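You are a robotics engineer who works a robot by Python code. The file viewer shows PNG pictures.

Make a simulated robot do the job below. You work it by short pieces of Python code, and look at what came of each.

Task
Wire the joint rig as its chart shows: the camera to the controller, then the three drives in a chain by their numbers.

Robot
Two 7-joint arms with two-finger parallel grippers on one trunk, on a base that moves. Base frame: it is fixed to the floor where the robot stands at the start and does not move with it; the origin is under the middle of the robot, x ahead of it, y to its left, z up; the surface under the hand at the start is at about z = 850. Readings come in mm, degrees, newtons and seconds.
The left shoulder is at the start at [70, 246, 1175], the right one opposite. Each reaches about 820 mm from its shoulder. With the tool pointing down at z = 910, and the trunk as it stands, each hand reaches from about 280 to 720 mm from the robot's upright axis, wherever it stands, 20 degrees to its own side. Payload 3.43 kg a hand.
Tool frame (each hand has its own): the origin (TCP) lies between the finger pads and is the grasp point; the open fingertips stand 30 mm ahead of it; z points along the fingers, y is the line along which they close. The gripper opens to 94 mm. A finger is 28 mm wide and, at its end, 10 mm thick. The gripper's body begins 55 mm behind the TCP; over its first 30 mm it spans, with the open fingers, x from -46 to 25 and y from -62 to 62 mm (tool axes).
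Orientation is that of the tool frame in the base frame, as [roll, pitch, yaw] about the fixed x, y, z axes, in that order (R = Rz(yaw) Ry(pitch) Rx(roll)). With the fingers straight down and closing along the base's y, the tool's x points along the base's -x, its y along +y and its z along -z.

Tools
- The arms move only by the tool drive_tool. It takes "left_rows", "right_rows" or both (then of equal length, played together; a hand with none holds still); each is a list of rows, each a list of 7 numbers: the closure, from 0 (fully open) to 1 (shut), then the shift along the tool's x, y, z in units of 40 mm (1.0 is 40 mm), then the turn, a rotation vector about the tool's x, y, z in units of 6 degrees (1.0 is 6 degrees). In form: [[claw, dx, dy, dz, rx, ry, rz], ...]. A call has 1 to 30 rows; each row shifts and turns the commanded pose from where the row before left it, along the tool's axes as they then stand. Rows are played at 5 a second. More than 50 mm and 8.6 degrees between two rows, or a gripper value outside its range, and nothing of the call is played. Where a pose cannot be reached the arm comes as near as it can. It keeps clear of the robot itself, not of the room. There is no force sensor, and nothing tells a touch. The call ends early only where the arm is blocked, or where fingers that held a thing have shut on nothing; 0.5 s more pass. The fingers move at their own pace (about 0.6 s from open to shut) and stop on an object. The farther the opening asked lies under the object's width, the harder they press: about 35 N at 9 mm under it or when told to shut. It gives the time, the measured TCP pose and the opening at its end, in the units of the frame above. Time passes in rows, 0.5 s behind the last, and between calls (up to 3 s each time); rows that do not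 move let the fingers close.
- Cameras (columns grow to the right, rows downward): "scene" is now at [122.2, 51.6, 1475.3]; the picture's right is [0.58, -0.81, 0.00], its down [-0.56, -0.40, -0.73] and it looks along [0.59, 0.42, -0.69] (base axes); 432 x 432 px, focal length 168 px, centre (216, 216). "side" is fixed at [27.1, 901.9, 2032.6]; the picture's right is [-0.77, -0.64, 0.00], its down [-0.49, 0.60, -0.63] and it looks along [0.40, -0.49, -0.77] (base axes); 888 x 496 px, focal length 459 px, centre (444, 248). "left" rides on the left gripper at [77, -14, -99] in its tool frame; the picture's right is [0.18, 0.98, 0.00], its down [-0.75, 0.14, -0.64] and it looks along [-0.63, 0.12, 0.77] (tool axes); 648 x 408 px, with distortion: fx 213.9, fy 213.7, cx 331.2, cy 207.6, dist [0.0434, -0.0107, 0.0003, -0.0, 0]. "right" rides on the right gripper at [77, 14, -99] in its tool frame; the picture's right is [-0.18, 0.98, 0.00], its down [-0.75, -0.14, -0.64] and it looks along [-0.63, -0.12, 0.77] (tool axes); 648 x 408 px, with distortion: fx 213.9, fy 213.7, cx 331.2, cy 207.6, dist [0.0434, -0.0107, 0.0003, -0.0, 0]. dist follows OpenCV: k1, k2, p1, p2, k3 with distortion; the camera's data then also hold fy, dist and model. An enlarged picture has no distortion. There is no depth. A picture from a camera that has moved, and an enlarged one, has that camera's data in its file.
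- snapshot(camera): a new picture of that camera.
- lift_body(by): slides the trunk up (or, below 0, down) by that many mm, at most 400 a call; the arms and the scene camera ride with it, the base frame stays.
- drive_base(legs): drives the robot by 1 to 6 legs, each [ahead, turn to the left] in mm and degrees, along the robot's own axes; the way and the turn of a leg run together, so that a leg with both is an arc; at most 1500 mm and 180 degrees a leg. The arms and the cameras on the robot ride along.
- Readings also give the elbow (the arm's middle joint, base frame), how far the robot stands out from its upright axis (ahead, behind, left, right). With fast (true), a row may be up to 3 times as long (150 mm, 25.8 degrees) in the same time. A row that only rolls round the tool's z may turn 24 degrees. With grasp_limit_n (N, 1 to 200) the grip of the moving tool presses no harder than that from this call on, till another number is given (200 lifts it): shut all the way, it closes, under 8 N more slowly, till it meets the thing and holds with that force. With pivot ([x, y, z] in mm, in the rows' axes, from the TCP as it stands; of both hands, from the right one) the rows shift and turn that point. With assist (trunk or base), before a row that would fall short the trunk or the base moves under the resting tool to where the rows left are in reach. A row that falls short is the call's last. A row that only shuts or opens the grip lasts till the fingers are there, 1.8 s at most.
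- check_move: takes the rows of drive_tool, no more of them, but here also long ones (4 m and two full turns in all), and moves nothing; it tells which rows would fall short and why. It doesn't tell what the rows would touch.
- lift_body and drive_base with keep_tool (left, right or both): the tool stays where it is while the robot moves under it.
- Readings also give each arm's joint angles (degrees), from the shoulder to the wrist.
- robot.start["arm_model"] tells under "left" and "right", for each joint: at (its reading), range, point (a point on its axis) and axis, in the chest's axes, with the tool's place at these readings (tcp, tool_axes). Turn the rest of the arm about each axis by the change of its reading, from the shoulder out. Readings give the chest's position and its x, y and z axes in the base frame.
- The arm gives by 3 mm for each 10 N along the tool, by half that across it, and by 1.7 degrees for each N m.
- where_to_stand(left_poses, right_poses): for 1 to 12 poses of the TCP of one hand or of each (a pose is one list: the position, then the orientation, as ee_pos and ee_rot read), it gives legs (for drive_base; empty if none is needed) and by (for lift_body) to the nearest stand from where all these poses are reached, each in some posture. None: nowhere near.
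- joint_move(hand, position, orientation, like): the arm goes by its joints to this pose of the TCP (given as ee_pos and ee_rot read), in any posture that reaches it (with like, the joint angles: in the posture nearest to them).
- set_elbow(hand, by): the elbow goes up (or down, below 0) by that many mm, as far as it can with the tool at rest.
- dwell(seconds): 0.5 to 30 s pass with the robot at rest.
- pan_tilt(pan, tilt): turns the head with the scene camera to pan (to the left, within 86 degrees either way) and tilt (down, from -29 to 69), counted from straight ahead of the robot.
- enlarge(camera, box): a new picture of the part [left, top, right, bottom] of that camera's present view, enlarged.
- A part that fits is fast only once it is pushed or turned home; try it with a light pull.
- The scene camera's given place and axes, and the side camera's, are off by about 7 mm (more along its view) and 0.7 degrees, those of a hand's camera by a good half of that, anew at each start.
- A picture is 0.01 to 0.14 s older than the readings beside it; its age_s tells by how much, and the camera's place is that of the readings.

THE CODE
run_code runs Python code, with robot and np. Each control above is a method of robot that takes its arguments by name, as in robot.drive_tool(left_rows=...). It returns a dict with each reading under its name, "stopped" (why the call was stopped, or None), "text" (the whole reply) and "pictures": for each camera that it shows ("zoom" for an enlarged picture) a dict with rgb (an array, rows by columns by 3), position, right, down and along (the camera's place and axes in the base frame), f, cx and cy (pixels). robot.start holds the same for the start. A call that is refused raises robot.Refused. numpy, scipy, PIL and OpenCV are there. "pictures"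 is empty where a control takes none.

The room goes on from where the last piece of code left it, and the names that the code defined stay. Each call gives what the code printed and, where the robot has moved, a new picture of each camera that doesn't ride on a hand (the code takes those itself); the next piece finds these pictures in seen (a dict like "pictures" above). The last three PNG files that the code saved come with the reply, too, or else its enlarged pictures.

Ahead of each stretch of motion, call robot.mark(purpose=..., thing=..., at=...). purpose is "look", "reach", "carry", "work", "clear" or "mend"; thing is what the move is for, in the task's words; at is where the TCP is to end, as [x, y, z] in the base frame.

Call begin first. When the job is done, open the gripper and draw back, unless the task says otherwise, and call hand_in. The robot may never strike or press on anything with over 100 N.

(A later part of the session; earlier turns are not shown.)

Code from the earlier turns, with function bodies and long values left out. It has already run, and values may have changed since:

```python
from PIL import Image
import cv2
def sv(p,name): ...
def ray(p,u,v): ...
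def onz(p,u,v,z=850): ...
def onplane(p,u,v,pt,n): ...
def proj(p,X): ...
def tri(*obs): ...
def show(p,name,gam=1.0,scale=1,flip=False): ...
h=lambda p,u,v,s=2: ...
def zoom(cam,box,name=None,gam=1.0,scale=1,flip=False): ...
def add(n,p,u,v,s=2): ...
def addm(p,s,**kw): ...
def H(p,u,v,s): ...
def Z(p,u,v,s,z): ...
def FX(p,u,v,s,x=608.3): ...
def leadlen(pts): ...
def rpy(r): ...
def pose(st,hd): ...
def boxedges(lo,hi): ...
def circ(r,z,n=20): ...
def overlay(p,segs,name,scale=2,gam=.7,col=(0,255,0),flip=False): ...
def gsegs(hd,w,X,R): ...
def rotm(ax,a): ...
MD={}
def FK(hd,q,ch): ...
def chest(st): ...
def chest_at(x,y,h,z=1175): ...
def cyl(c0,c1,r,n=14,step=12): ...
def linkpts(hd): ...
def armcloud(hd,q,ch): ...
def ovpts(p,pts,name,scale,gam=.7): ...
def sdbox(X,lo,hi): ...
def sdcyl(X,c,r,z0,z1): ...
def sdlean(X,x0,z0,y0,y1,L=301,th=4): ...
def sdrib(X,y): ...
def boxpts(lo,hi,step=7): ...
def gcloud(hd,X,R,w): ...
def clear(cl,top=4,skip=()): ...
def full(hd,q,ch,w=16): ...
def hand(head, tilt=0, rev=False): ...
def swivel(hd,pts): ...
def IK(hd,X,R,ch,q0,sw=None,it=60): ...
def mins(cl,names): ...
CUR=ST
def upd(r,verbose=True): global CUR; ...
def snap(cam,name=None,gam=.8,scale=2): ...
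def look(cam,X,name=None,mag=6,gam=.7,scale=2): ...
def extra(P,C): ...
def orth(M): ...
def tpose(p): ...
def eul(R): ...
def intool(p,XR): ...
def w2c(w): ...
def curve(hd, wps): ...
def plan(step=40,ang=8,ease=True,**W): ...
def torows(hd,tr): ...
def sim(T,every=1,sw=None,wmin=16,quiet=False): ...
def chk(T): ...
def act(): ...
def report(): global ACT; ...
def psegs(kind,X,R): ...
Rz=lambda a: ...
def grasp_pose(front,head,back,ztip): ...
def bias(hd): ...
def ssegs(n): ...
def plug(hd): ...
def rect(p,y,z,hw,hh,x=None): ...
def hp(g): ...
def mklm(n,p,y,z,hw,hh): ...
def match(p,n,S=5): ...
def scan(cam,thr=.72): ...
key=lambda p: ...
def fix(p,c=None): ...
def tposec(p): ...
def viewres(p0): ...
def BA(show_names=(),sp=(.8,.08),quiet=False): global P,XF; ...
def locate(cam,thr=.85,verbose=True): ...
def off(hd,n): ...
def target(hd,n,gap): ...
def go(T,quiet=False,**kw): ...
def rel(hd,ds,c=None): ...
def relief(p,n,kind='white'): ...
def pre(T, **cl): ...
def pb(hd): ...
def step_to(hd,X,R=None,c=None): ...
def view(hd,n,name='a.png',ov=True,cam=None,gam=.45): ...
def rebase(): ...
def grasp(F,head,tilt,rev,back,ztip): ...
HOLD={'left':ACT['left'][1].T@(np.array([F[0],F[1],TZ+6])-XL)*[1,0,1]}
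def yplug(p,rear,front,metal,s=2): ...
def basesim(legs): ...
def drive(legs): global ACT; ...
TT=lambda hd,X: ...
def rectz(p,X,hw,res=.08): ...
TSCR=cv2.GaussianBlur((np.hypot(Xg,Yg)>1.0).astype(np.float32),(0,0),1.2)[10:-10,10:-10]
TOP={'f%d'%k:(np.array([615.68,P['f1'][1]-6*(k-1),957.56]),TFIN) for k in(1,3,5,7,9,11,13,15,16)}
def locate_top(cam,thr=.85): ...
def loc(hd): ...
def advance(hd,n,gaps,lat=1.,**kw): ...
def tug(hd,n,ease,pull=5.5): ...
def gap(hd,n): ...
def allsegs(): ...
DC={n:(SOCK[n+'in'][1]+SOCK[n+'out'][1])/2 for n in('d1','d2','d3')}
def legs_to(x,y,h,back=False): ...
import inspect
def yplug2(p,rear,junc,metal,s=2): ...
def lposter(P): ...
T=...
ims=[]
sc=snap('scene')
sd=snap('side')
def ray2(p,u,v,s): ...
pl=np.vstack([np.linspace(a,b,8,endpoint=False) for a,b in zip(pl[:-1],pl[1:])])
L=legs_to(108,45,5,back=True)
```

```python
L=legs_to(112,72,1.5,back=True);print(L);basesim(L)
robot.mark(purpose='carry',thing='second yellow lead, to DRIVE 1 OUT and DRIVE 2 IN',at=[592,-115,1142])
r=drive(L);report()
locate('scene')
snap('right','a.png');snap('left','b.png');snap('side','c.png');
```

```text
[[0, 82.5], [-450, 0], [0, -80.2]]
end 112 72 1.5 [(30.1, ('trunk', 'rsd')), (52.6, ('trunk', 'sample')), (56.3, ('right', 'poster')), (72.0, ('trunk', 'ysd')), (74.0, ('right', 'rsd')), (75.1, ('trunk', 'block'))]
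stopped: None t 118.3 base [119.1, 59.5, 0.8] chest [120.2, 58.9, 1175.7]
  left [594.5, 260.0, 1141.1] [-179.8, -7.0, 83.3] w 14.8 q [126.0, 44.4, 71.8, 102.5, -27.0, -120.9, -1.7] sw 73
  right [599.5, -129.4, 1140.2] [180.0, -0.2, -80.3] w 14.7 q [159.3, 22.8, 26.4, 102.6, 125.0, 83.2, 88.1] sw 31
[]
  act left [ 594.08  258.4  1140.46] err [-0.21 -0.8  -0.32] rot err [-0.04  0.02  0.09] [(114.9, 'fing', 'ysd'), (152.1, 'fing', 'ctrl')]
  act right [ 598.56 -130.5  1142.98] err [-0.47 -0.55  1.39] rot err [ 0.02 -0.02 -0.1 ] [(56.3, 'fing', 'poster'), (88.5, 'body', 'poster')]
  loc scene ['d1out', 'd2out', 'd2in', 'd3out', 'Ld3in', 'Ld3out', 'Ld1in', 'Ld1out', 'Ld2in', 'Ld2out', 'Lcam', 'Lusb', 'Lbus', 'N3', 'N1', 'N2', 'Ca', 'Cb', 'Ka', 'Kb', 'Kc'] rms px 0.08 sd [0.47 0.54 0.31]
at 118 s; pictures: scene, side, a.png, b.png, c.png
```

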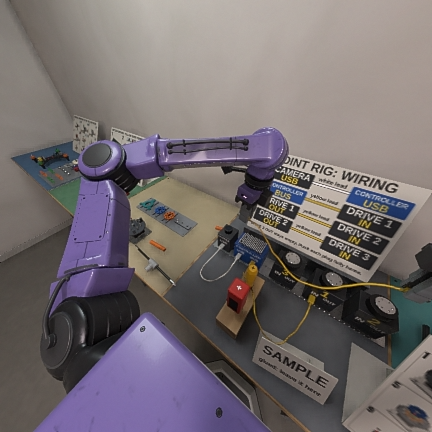

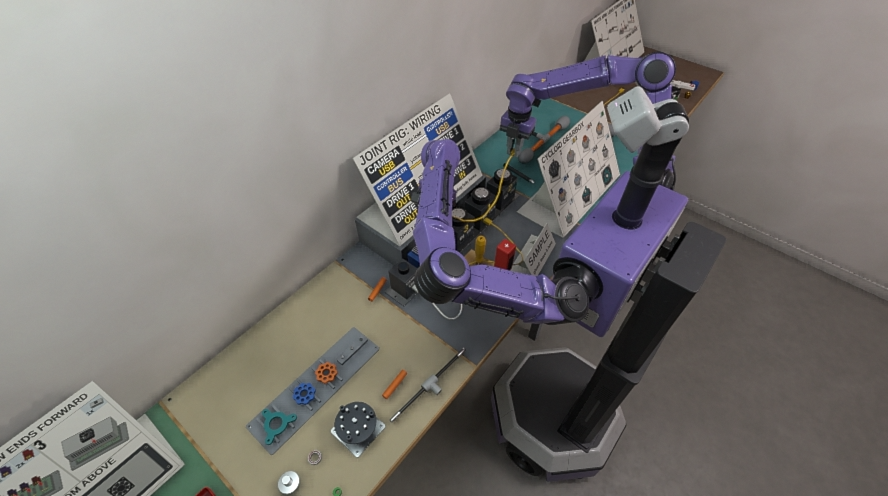

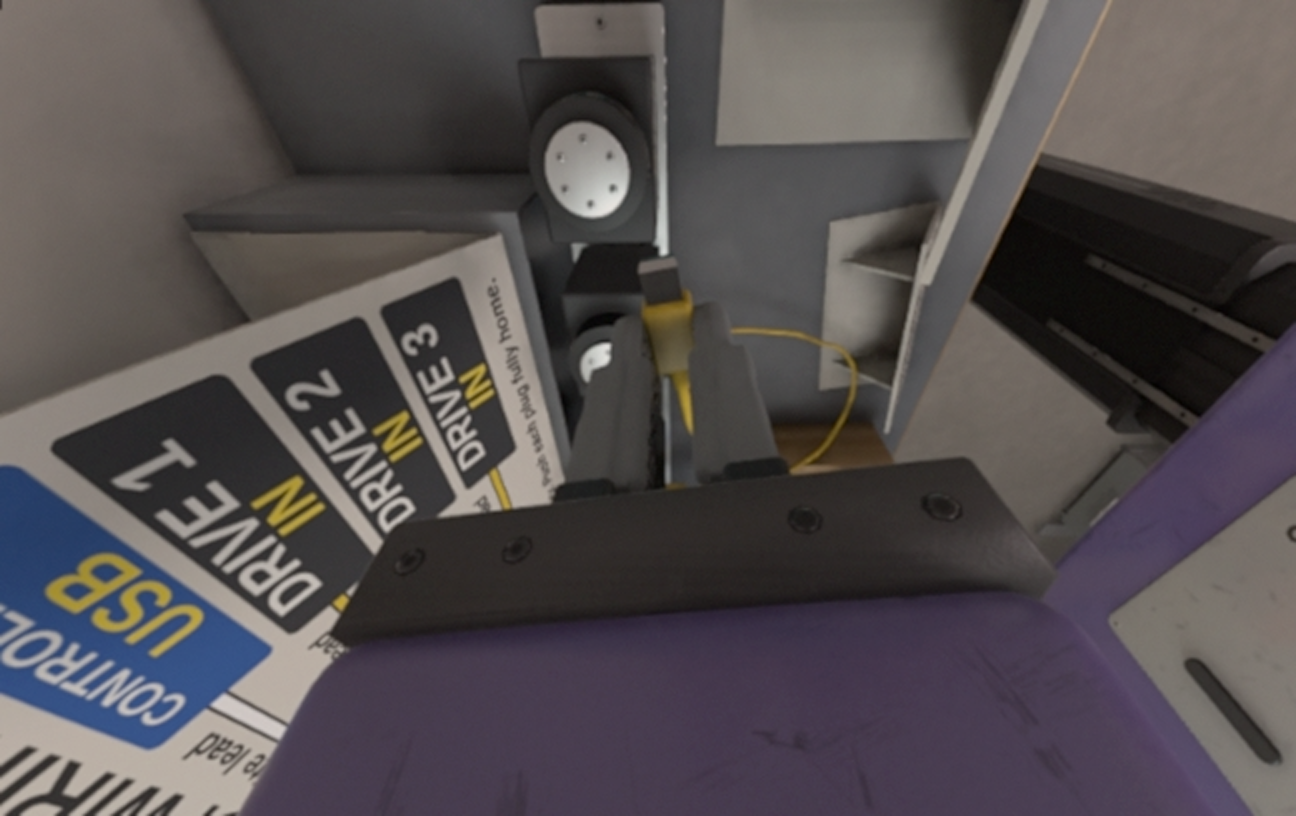

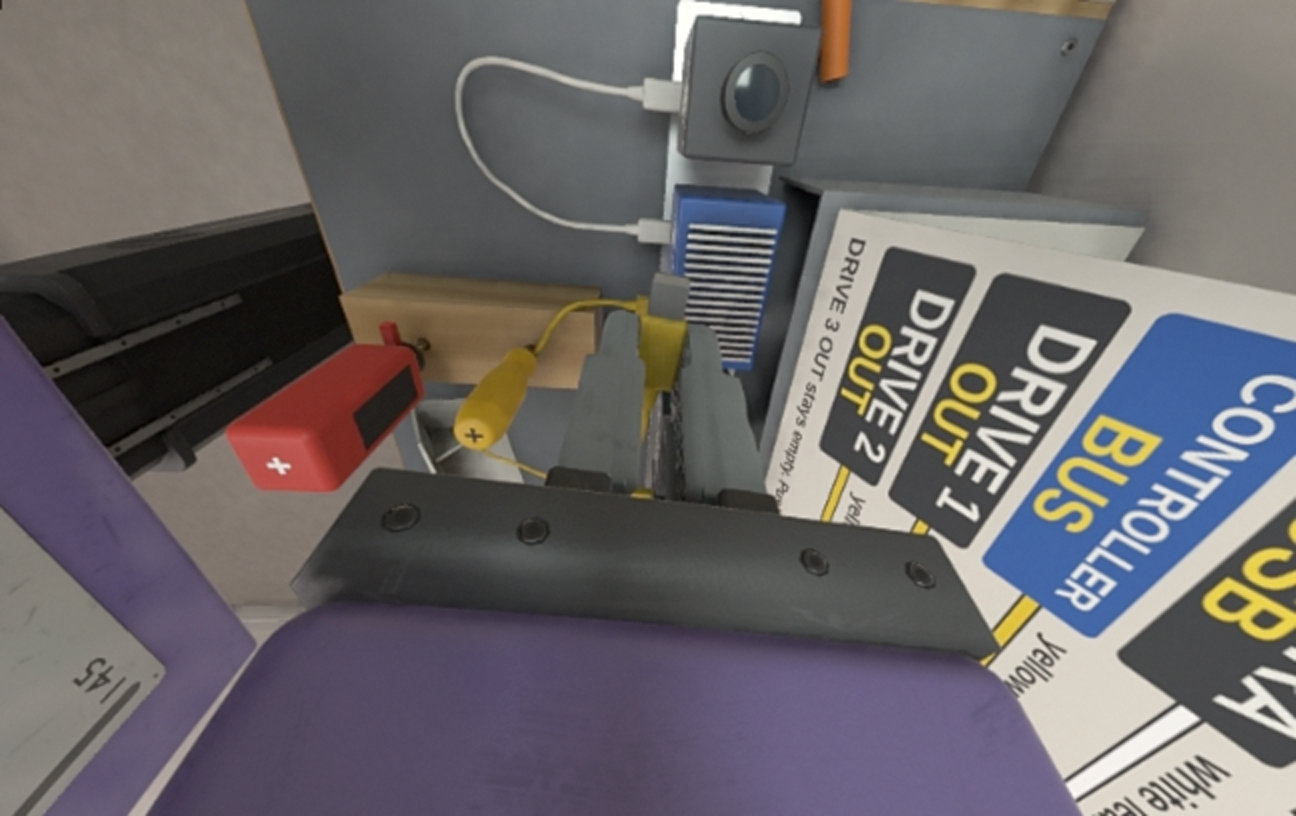

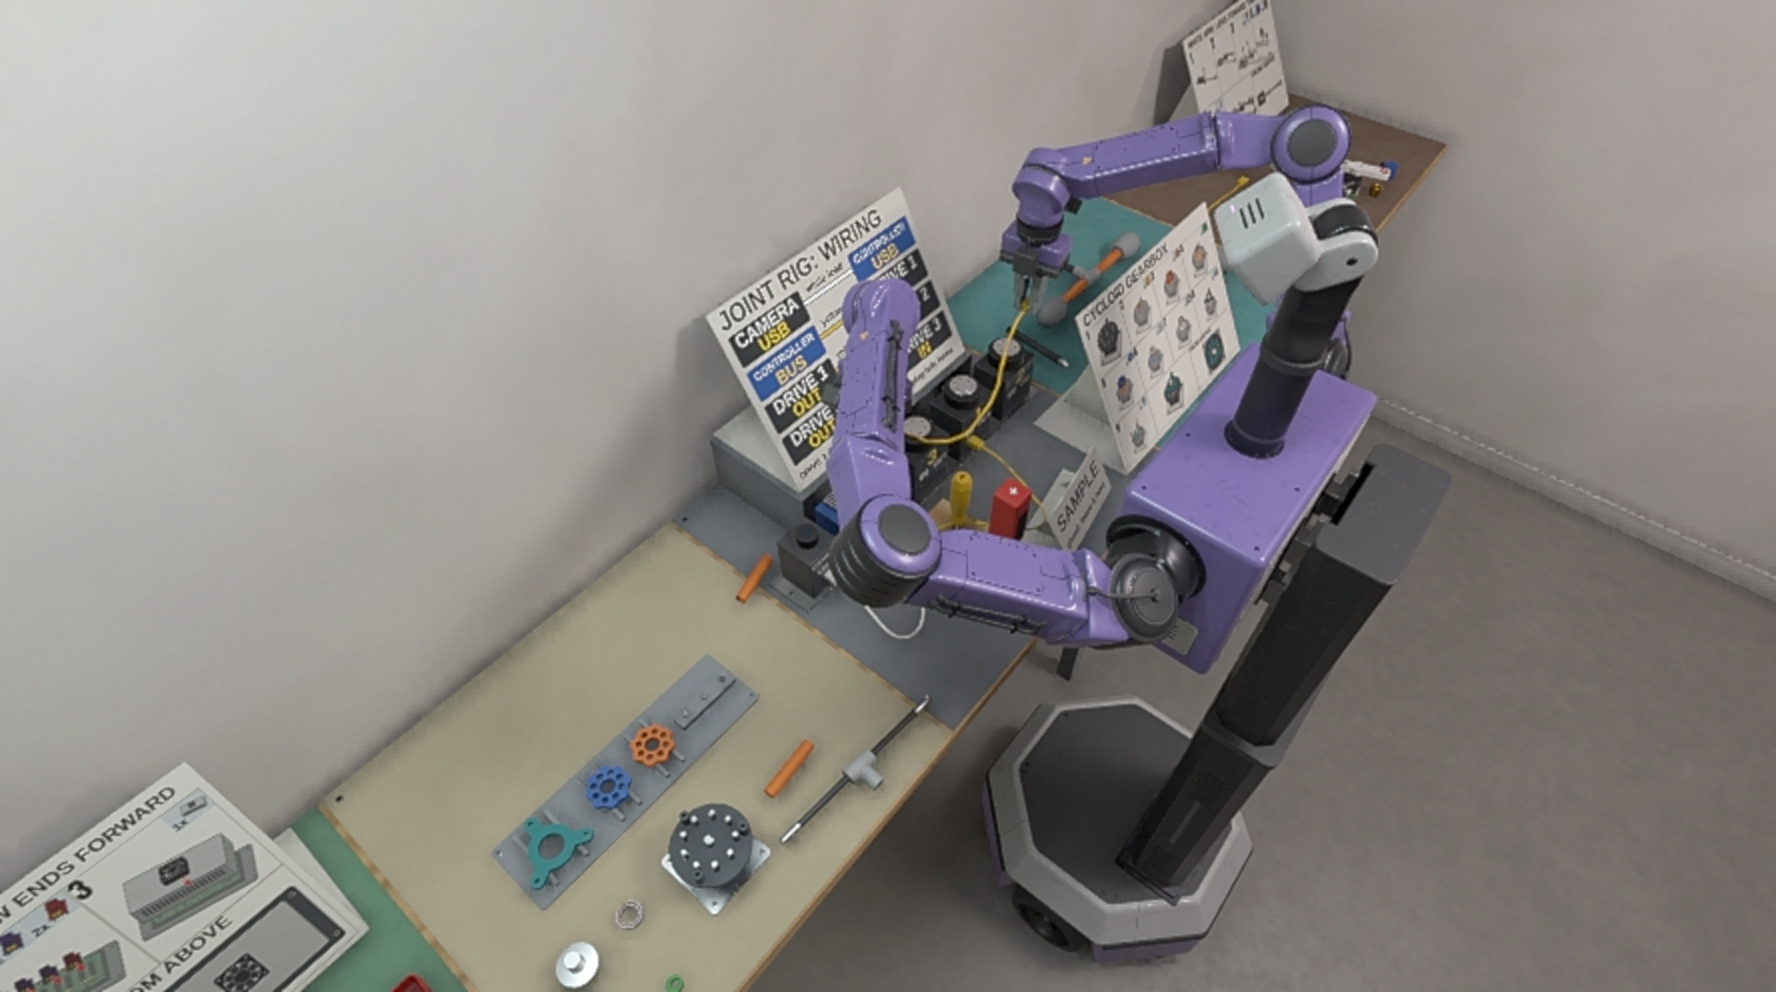

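```python
print(DC)
SCR={}
for d,yc in DC.items():
    yc=float(np.ravel(yc)[1]) if np.size(yc)>1 else yc
    for k in range(6):
        a=np.radians(90+60*k);SCR[d+'s%d'%k]=np.array([643.3+15.05*np.cos(a),yc+15.05*np.sin(a),984.9])
z=look('right',np.array([643.3,-160.45,984]),None,5)
segs=[]
for n,X in SCR.items(): segs+=[(X-[1,0,0],X+[1,0,0]),(X-[0,1,0],X+[0,1,0])]
overlay(z,segs,'a.png',2,.8)
row=[rectz(z,SCR['d2s%d'%k],5)[0] for k in range(6)]
t=np.zeros_like(row[0]);t[:41,:41]=(TSCR-TSCR.min())/np.ptp(TSCR)*255
Image.fromarray(cv2.resize(np.clip(np.hstack(row+[t]),0,255).astype(np.uint8),None,fx=2,fy=2)).save('b.png')
```

```text
{'d1': np.float64(-35.160283183602694), 'd2': np.float64(-160.4543892889238), 'd3': np.float64(90.02336936193137)}
at 118 s; pictures: a.png, b.png
```

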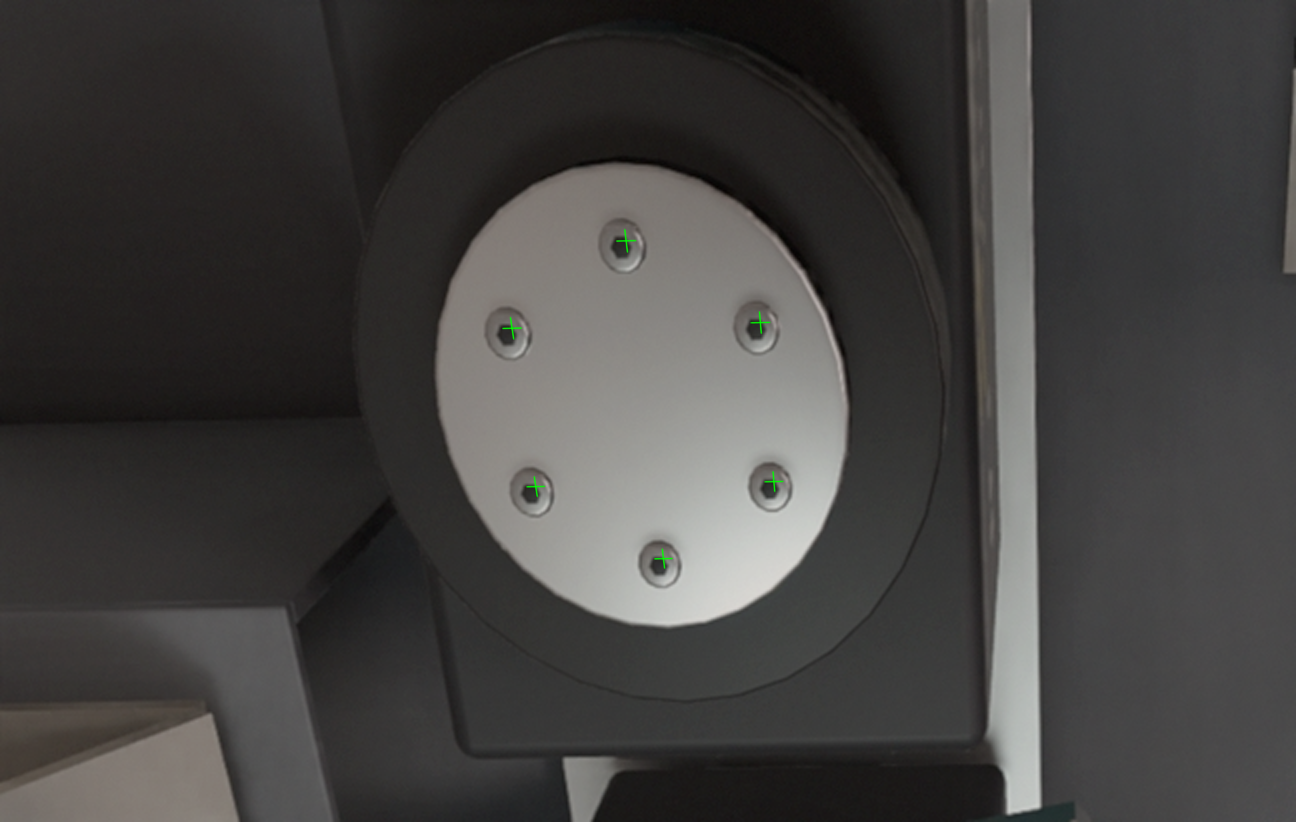

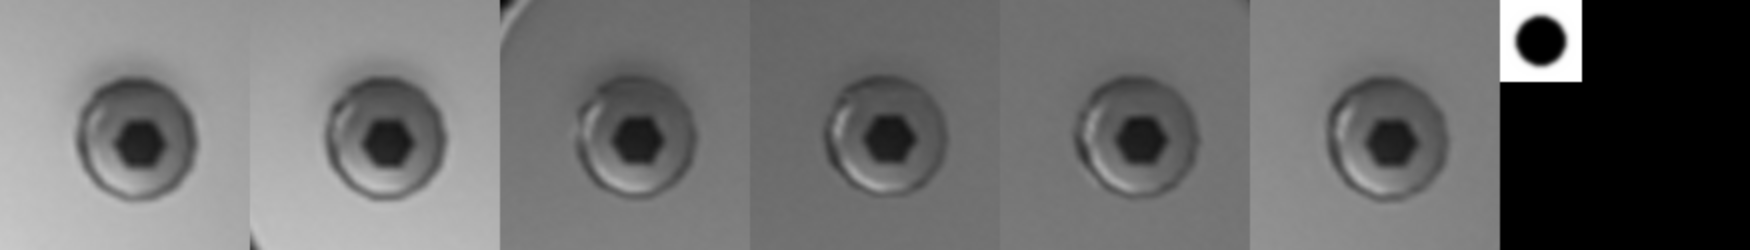

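```python
for n,X in SCR.items(): TOP[n]=(X,TSCR.astype(np.float32))
locate_top('right',.8)
HOLD['right']=np.array([19.0,0,30.4]);HOLD['left']=np.array([16.4,0,30.0])
Xt,Rt=target('right','d2in',19);print(Xt)
T=plan(40,8,left=[([590,175,1112],hand(72,7,True),None),([572,115,1065],hand(42,7,True),None),([543,85,1018],hand(0,7,True),None)],
 right=[([586,-112,1100],hand(-48,0,True),None),([570,-104,1030],hand(-12,0,True),None),([567,-112,950],Rt,None)])
sim(T);chk(T)
ch=chest(CUR)
for y in(-112,-125,-139.4):
  for x in(567,572,575):
    out=[]
    for sw in(10,15,20,25,30,35):
        q,e=IK('right',np.array([x,y,925]),Rt,ch,np.array(CUR['right_joint angles']),sw);out.append((sw,)+clear(full('right',q,ch,15),1,skip=('d2','d1'))[0][:2])
    print(x,y,out)
```

```text
top right ['d2s2', 'd2s3', 'd2s4', 'd2s5'] rms px 0.19 true [ 598.08 -130.93 1142.62] vs given [-0.48 -0.43 -0.36] bias [-0.95 -0.98  1.03]
[ 570.4  -139.39  924.98]
 0 | l [ 594  245 1138] e0 j7 -1 sw 72 [(105.2, 'fing', 'ysd'), (147.5, 'fing', 'rsd')] | r [ 597 -127 1137] e0 j7 85 sw 32 [(55.1, 'fing', 'poster'), (84.7, 'body', 'poster')] | arms 262
 1 | l [ 594  224 1132] e0 j7 -2 sw 72 [(90.6, 'fing', 'ysd'), (140.7, 'fing', 'rsd')] | r [ 594 -122 1129] e0 j7 80 sw 33 [(51.7, 'fing', 'poster'), (76.4, 'body', 'poster')] | arms 234
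 2 | l [ 592  204 1125] e0 j7 -3 sw 71 [(78.5, 'fing', 'ysd'), (133.1, 'body', 'ysd')] | r [ 591 -117 1119] e0 j7 75 sw 34 [(49.2, 'fing', 'poster'), (67.0, 'body', 'poster')] | arms 210
 3 | l [ 591  187 1118] e0 j7 -4 sw 71 [(68.9, 'fing', 'ysd'), (123.1, 'fing', 'd3')] | r [ 588 -114 1108] e0 j7 69 sw 35 [(47.9, 'fing', 'poster'), (56.7, 'body', 'poster')] | arms 190
 4 | l [ 590  171 1110] e0 j7 -6 sw 71 [(61.8, 'fing', 'ysd'), (109.4, 'fing', 'd3')] | r [ 585 -111 1097] e0 j7 64 sw 36 [(45.7, 'body', 'poster'), (46.1, 'fing', 'poster')] | arms 170
 5 | l [ 587  158 1102] e0 j7 -9 sw 72 [(56.7, 'fing', 'ysd'), (97.8, 'fing', 'd3')] | r [ 582 -109 1085] e0 j7 59 sw 37 [(34.5, 'body', 'poster'), (43.6, 'fing', 'poster')] | arms 152
 6 | l [ 584  146 1093] e0 j7 -13 sw 73 [(53.1, 'fing', 'ysd'), (87.7, 'fing', 'd3')] | r [ 578 -107 1073] e0 j7 54 sw 38 [(23.2, 'body', 'poster'), (41.3, 'fing', 'poster')] | arms 138
 7 | l [ 581  134 1084] e0 j7 -17 sw 74 [(51.3, 'fing', 'ysd'), (78.6, 'fing', 'd3')] | r [ 575 -106 1059] e0 j7 49 sw 39 [(13.0, 'body', 'poster'), (39.1, 'fing', 'poster')] | arms 127
 8 | l [ 576  123 1074] e0 j7 -22 sw 76 [(51.1, 'fing', 'ysd'), (69.4, 'fing', 'd3')] | r [ 572 -104 1044] e0 j7 44 sw 40 [(10.1, 'body', 'poster'), (37.4, 'fing', 'poster')] | arms 118
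 9 | l [ 571  114 1063] e0 j7 -27 sw 77 [(48.8, 'fing', 'ysd'), (59.6, 'fing', 'd3')] | r [ 570 -104 1027] e0 j7 42 sw 40 [(9.9, 'body', 'poster'), (40.1, 'fing', 'poster')] | arms 110
10 | l [ 566  106 1054] e0 j7 -33 sw 79 [(48.4, 'fing', 'ysd'), (52.7, 'fing', 'd3')] | r [ 569 -104 1012] e0 j7 40 sw 40 [(10.7, 'body', 'poster'), (34.8, 'fing', 'd1')] | arms 102
11 | l [ 561   99 1045] e0 j7 -39 sw 81 [(47.4, 'fing', 'd3'), (48.9, 'fing', 'ysd')] | r [ 568 -105  997] e0 j7 39 sw 40 [(16.3, 'body', 'poster'), (27.9, 'fing', 'd1')] | arms 98
12 | l [ 556   94 1037] e0 j7 -45 sw 83 [(45.7, 'fing', 'd3'), (47.8, 'body', 'ysd')] | r [ 568 -107  983] e0 j7 38 sw 40 [(23.8, 'body', 'poster'), (27.1, 'fing', 'd2')] | arms 96
13 | l [ 551   89 1029] e0 j7 -51 sw 85 [(40.4, 'body', 'ysd'), (47.5, 'fing', 'd3')] | r [ 567 -109  969] e0 j7 38 sw 40 [(23.4, 'body', 'poster'), (26.8, 5, 'poster')] | arms 98
14 | l [ 545   86 1021] e0 j7 -58 sw 87 [(33.3, 'body', 'ysd'), (48.0, 'fing', 'ysd')] | r [ 567 -111  956] e0 j7 38 sw 40 [(26.1, 5, 'poster'), (27.3, 'fing', 'd2')] | arms 102
15 | l [ 543   85 1018] e0 j7 -61 sw 88 [(30.3, 'body', 'ysd'), (47.4, 'fing', 'ysd')] | r [ 567 -112  950] e0 j7 39 sw 40 [(23.6, 5, 'poster'), (27.3, 'fing', 'd2')] | arms 103
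every row is in reach
567 -112 [(10, 13.2, 5), (15, 15.6, 5), (20, 17.2, 5), (25, 16.7, 5), (30, 16.0, 5), (35, 15.7, 5)]
572 -112 [(10, 17.6, 5), (15, 19.1, 5), (20, 20.8, 5), (25, 19.7, 5), (30, 19.3, 5), (35, 19.3, 5)]
575 -112 [(10, 20.3, 5), (15, 21.5, 5), (20, 22.6, 5), (25, 21.8, 5), (30, 21.6, 5), (35, 21.7, 5)]
567 -125 [(10, 11.2, 5), (15, 9.3, 5), (20, 7.6, 5), (25, 7.6, 5), (30, 8.6, 5), (35, 9.7, 5)]
572 -125 [(10, 14.6, 5), (15, 12.4, 5), (20, 11.7, 5), (25, 12.2, 5), (30, 13.2, 5), (35, 14.3, 5)]
575 -125 [(10, 16.5, 5), (15, 14.6, 5), (20, 14.3, 5), (25, 15.0, 5), (30, 16.0, 5), (35, 16.7, 5)]
567 -139.4 [(10, 1.6, 5), (15, 3.2, 5), (20, 4.9, 5), (25, 4.0, 5), (30, 3.4, 5), (35, 3.8, 5)]
572 -139.4 [(10, 6.4, 5), (15, 7.9, 5), (20, 9.3, 5), (25, 7.9, 5), (30, 7.0, 5), (35, 5.4, 5)]
575 -139.4 [(10, 9.3, 5), (15, 10.8, 5), (20, 11.5, 5), (25, 10.3, 5), (30, 8.3, 5), (35, 7.0, 5)]
at 118 s; pictures: scene, side, 1192_zoom.png, 1194_zoom.png
```

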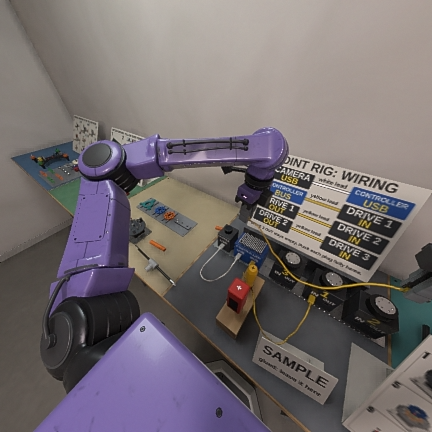

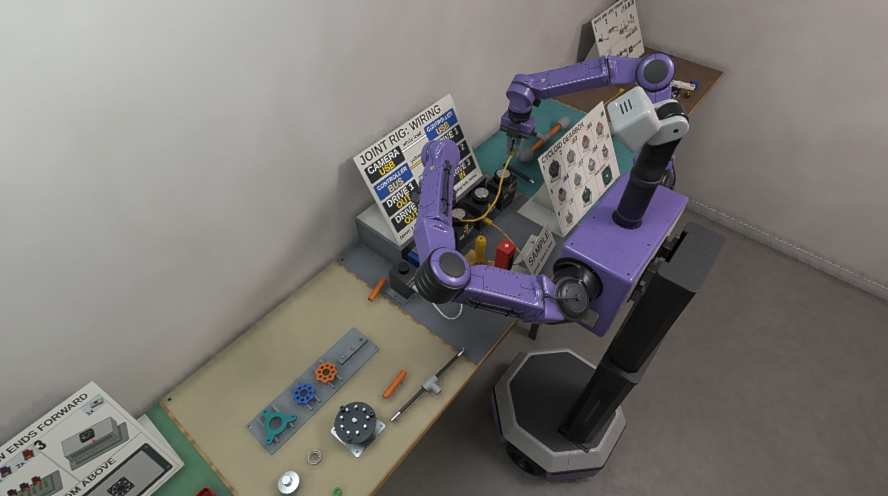

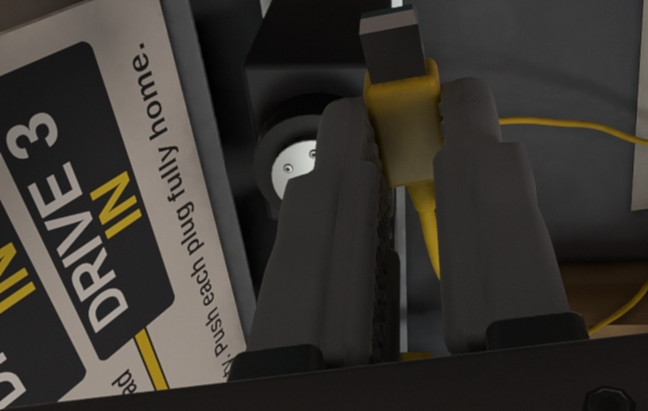

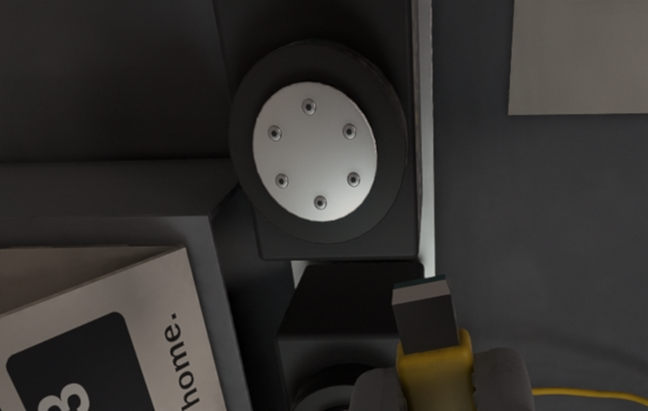

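```python
T=plan(40,8,left=[([590,180,1112],hand(72,7,True),None),([572,122,1065],hand(42,7,True),None),([543,90,1020],hand(0,7,True),None)],
 right=[([590,-100,1102],hand(-44,0,True),None),([578,-92,1035],hand(-6,0,True),None),([570,-106,950],Rt,None)])
for k in T: T[k].append(T[k][-1])
sim(T,2)
robot.mark(purpose='carry',thing='second yellow lead, plug to DRIVE 2 IN',at=[570,-106,950])
r=go(T)
locate('scene');locate_top('left',.75);locate_top('right',.75)
look('side',np.array([545,-140,1090]),'a.png',6,.8,1.5)
look('scene',np.array([520,-20,900]),'b.png',2.2,.7,2)
snap('left','c.png',.6);
```

```text
0 | l [ 594  247 1138] e0 j7 -1 sw 73 [(106.5, 'fing', 'ysd'), (148.2, 'fing', 'rsd')] | r [ 598 -125 1138] e0 j7 85 sw 32 [(56.4, 'fing', 'poster'), (85.7, 'body', 'poster')] | arms 262
 2 | l [ 593  211 1126] e0 j7 -3 sw 71 [(81.6, 'fing', 'ysd'), (134.9, 'body', 'ysd')] | r [ 594 -109 1122] e0 j7 74 sw 34 [(56.0, 'fing', 'poster'), (72.4, 'body', 'poster')] | arms 209
 4 | l [ 590  180 1112] e0 j7 -6 sw 72 [(63.8, 'fing', 'ysd'), (115.0, 'fing', 'd3')] | r [ 590 -100 1102] e0 j7 62 sw 36 [(56.0, 'body', 'poster'), (57.1, 'fing', 'poster')] | arms 166
 6 | l [ 585  156 1096] e0 j7 -12 sw 73 [(52.9, 'fing', 'ysd'), (93.1, 'fing', 'd3')] | r [ 586  -96 1081] e0 j7 51 sw 38 [(37.7, 'body', 'poster'), (54.4, 'fing', 'poster')] | arms 137
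 8 | l [ 578  134 1078] e0 j7 -20 sw 75 [(48.0, 'fing', 'ysd'), (74.8, 'fing', 'd3')] | r [ 581  -93 1055] e0 j7 39 sw 40 [(25.2, 'body', 'poster'), (52.2, 'fing', 'poster')] | arms 117
10 | l [ 568  115 1057] e0 j7 -32 sw 79 [(43.5, 'fing', 'ysd'), (55.6, 'fing', 'd3')] | r [ 576  -93 1021] e0 j7 36 sw 40 [(23.9, 'body', 'poster'), (36.3, 'fing', 'd1')] | arms 100
12 | l [ 557  101 1039] e0 j7 -44 sw 83 [(43.9, 'fing', 'ysd'), (46.1, 'fing', 'd3')] | r [573 -97 989] e0 j7 37 sw 40 [(21.0, 'fing', 'd1'), (21.8, 'fing', 'd2')] | arms 94
14 | l [ 546   92 1023] e0 j7 -58 sw 87 [(32.4, 'body', 'ysd'), (43.3, 'fing', 'ysd')] | r [ 570 -104  957] e0 j7 38 sw 40 [(23.8, 'fing', 'd1'), (23.8, 'fing', 'd2')] | arms 101
16 | l [ 543   90 1020] e0 j7 -61 sw 88 [(29.3, 'body', 'ysd'), (43.1, 'fing', 'ysd')] | r [ 570 -106  950] e0 j7 39 sw 40 [(24.3, 'fing', 'd2'), (24.5, 'fing', 'd1')] | arms 103
stopped: None t 122.2 base [119.1, 59.5, 0.8] chest [120.3, 58.5, 1175.2]
  left [543.7, 89.2, 1020.6] [-179.9, -7.1, 0.0] w 14.8 q [96.3, 28.1, 89.7, 112.5, -55.9, -109.0, -61.2] sw 86
  right [570.3, -104.4, 948.6] [180.0, 0.1, 0.1] w 14.7 q [135.5, 27.3, 31.4, 114.8, 106.2, 57.5, 39.4] sw 40
  act left [ 543.32   90.66 1020.28] err [0.32 0.66 0.28] rot err [ 0.1  -0.1   0.11] [(30.5, 'body', 'ysd'), (43.6, 'fing', 'ysd')]
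  act right [ 570.39 -104.8   949.12] err [ 0.39  1.2  -0.88] rot err [-0.01  0.02 -0.09] [(24.1, 'fing', 'd2'), (24.2, 'fing', 'd1')]
  loc scene ['d1out', 'Ld1in', 'Ld1out', 'Lcam', 'Lusb', 'Lbus', 'N1', 'Ca', 'Cb', 'Ka', 'Kb', 'Kc'] rms px 0.06 sd [0.57 0.58 0.32]
  top left ['f13', 'f15', 'f16', 'd1s0', 'd1s1', 'd1s2', 'd1s3', 'd1s4', 'd1s5', 'd3s1', 'd3s2'] rms px 0.70 true [ 542.77   89.81 1020.41] vs given [-0.55 -0.86  0.13] bias [-0.23 -0.19  0.41]
  top right ['d1s0', 'd1s1', 'd1s3', 'd1s4', 'd2s0', 'd2s1', 'd2s2'] rms px 0.31 true [ 569.59 -104.63  948.82] vs given [-0.8   0.16 -0.3 ] bias [-0.41  1.37 -1.18]
at 122 s; pictures: scene, side, a.png, b.png, c.png
```

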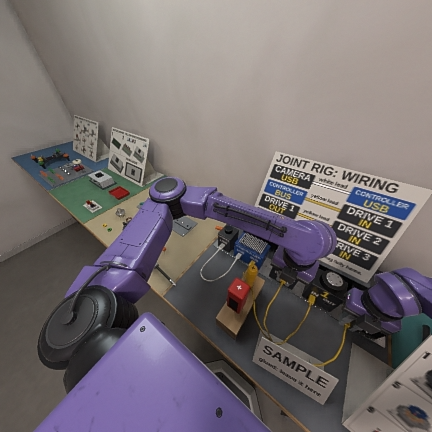

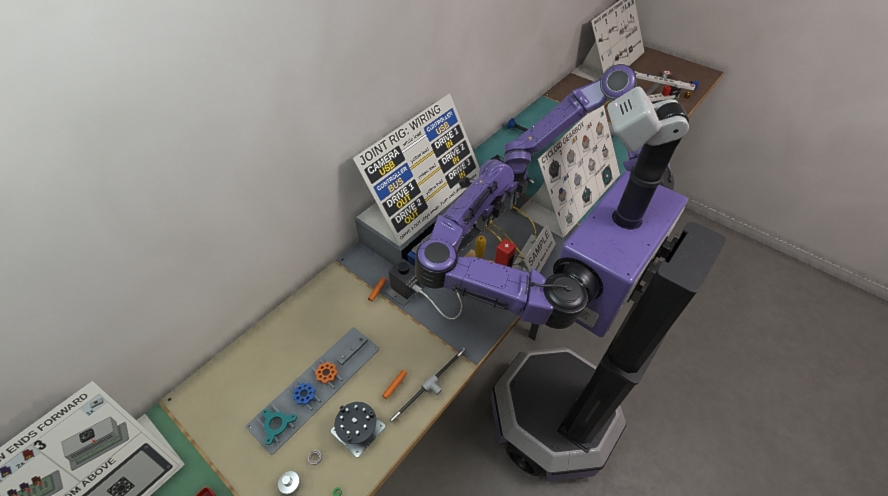

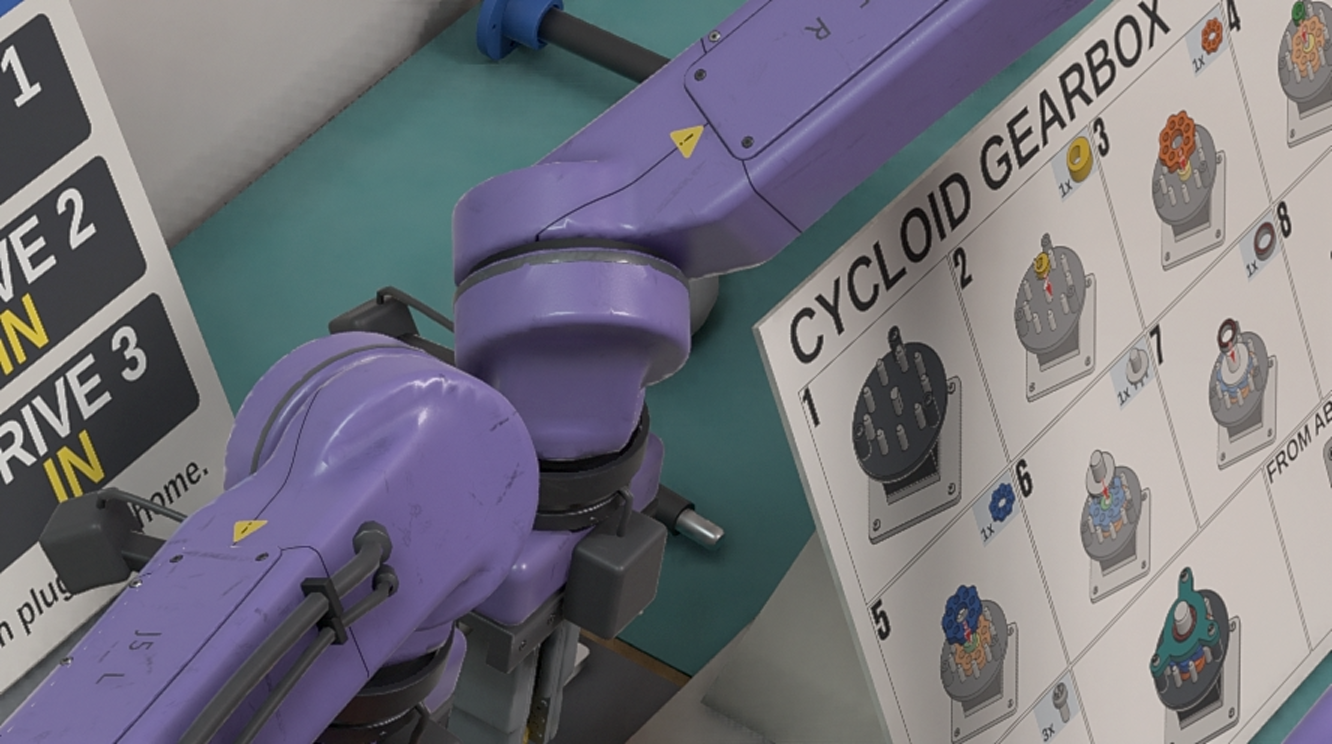

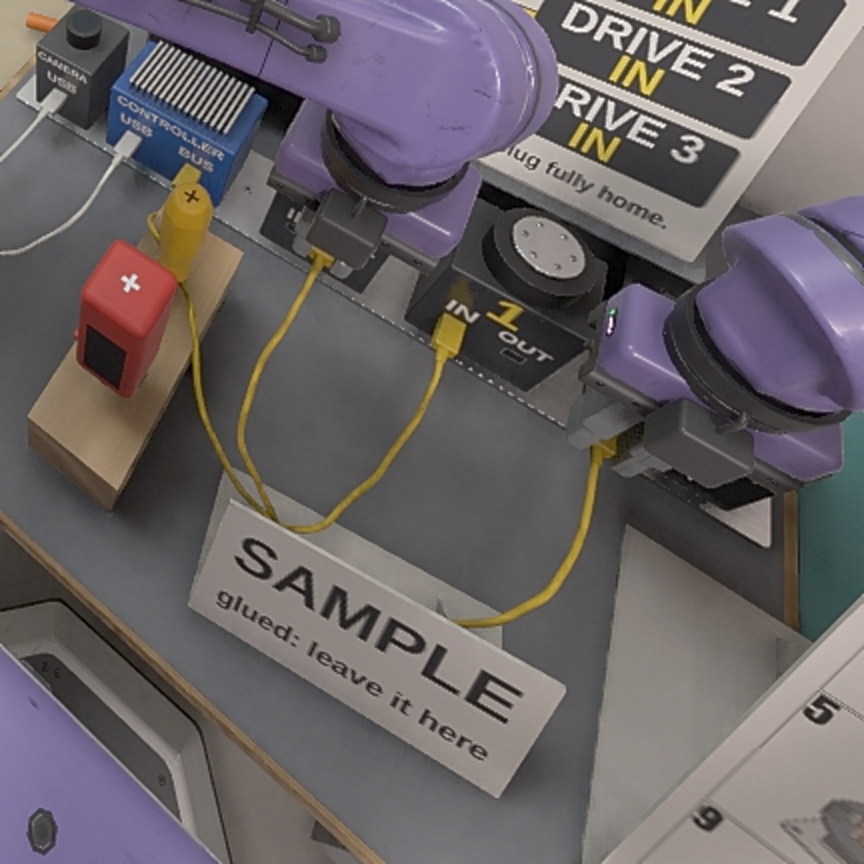

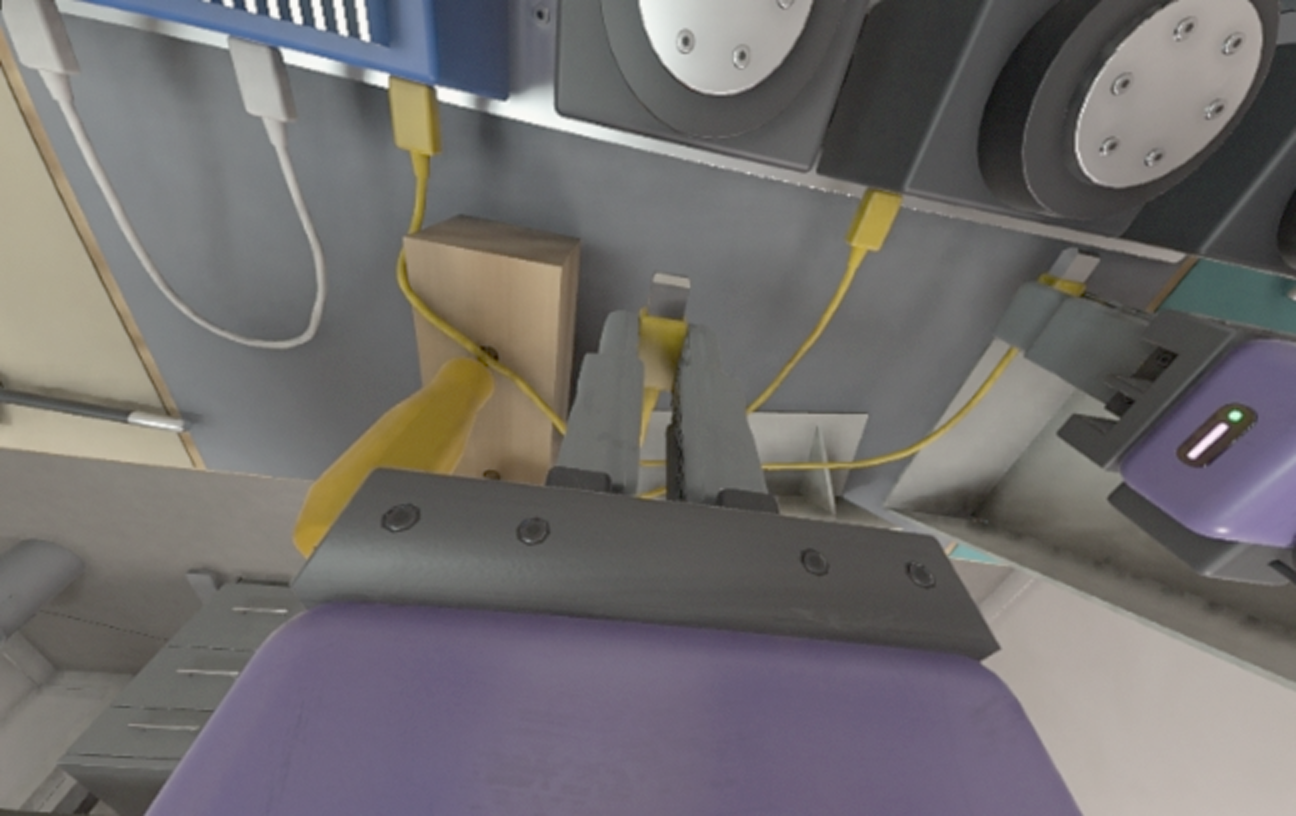

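```python
Xp=plug('right')[0]+[5,0,0]
za=look('left',Xp,'a.png',10,.6,2);zb=look('right',Xp,'b.png',8,.5,2)
overlay(za,allsegs(),'t.png',1.3,.6);i1=np.array(Image.open('t.png'));overlay(zb,allsegs(),'t.png',1.3,.5);i2=np.array(Image.open('t.png'))
show(za,'a.png',.6,2);show(zb,'b.png',.5,2);Image.fromarray(np.hstack([i1,i2])).save('c.png')
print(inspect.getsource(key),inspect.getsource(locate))
```

```text
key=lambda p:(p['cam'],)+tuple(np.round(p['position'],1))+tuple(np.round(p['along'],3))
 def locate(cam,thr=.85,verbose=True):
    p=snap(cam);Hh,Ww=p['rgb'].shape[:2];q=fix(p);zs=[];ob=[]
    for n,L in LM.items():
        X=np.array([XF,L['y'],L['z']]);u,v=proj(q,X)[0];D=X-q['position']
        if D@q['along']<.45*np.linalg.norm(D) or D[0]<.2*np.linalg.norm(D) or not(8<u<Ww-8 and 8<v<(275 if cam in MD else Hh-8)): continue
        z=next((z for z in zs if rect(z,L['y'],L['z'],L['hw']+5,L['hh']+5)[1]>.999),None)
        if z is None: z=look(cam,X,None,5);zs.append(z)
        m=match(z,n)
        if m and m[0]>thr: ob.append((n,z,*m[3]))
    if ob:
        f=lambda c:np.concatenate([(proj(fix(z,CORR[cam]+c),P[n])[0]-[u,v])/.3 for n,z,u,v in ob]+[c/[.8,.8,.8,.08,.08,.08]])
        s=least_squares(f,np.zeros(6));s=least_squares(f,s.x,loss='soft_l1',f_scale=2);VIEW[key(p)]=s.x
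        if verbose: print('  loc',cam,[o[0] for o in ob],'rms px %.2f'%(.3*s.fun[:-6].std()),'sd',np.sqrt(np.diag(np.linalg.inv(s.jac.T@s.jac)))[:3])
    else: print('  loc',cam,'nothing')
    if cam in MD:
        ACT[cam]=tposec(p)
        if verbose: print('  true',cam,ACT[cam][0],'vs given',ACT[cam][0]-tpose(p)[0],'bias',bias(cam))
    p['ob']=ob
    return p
at 122 s; pictures: a.png, b.png, c.png
```

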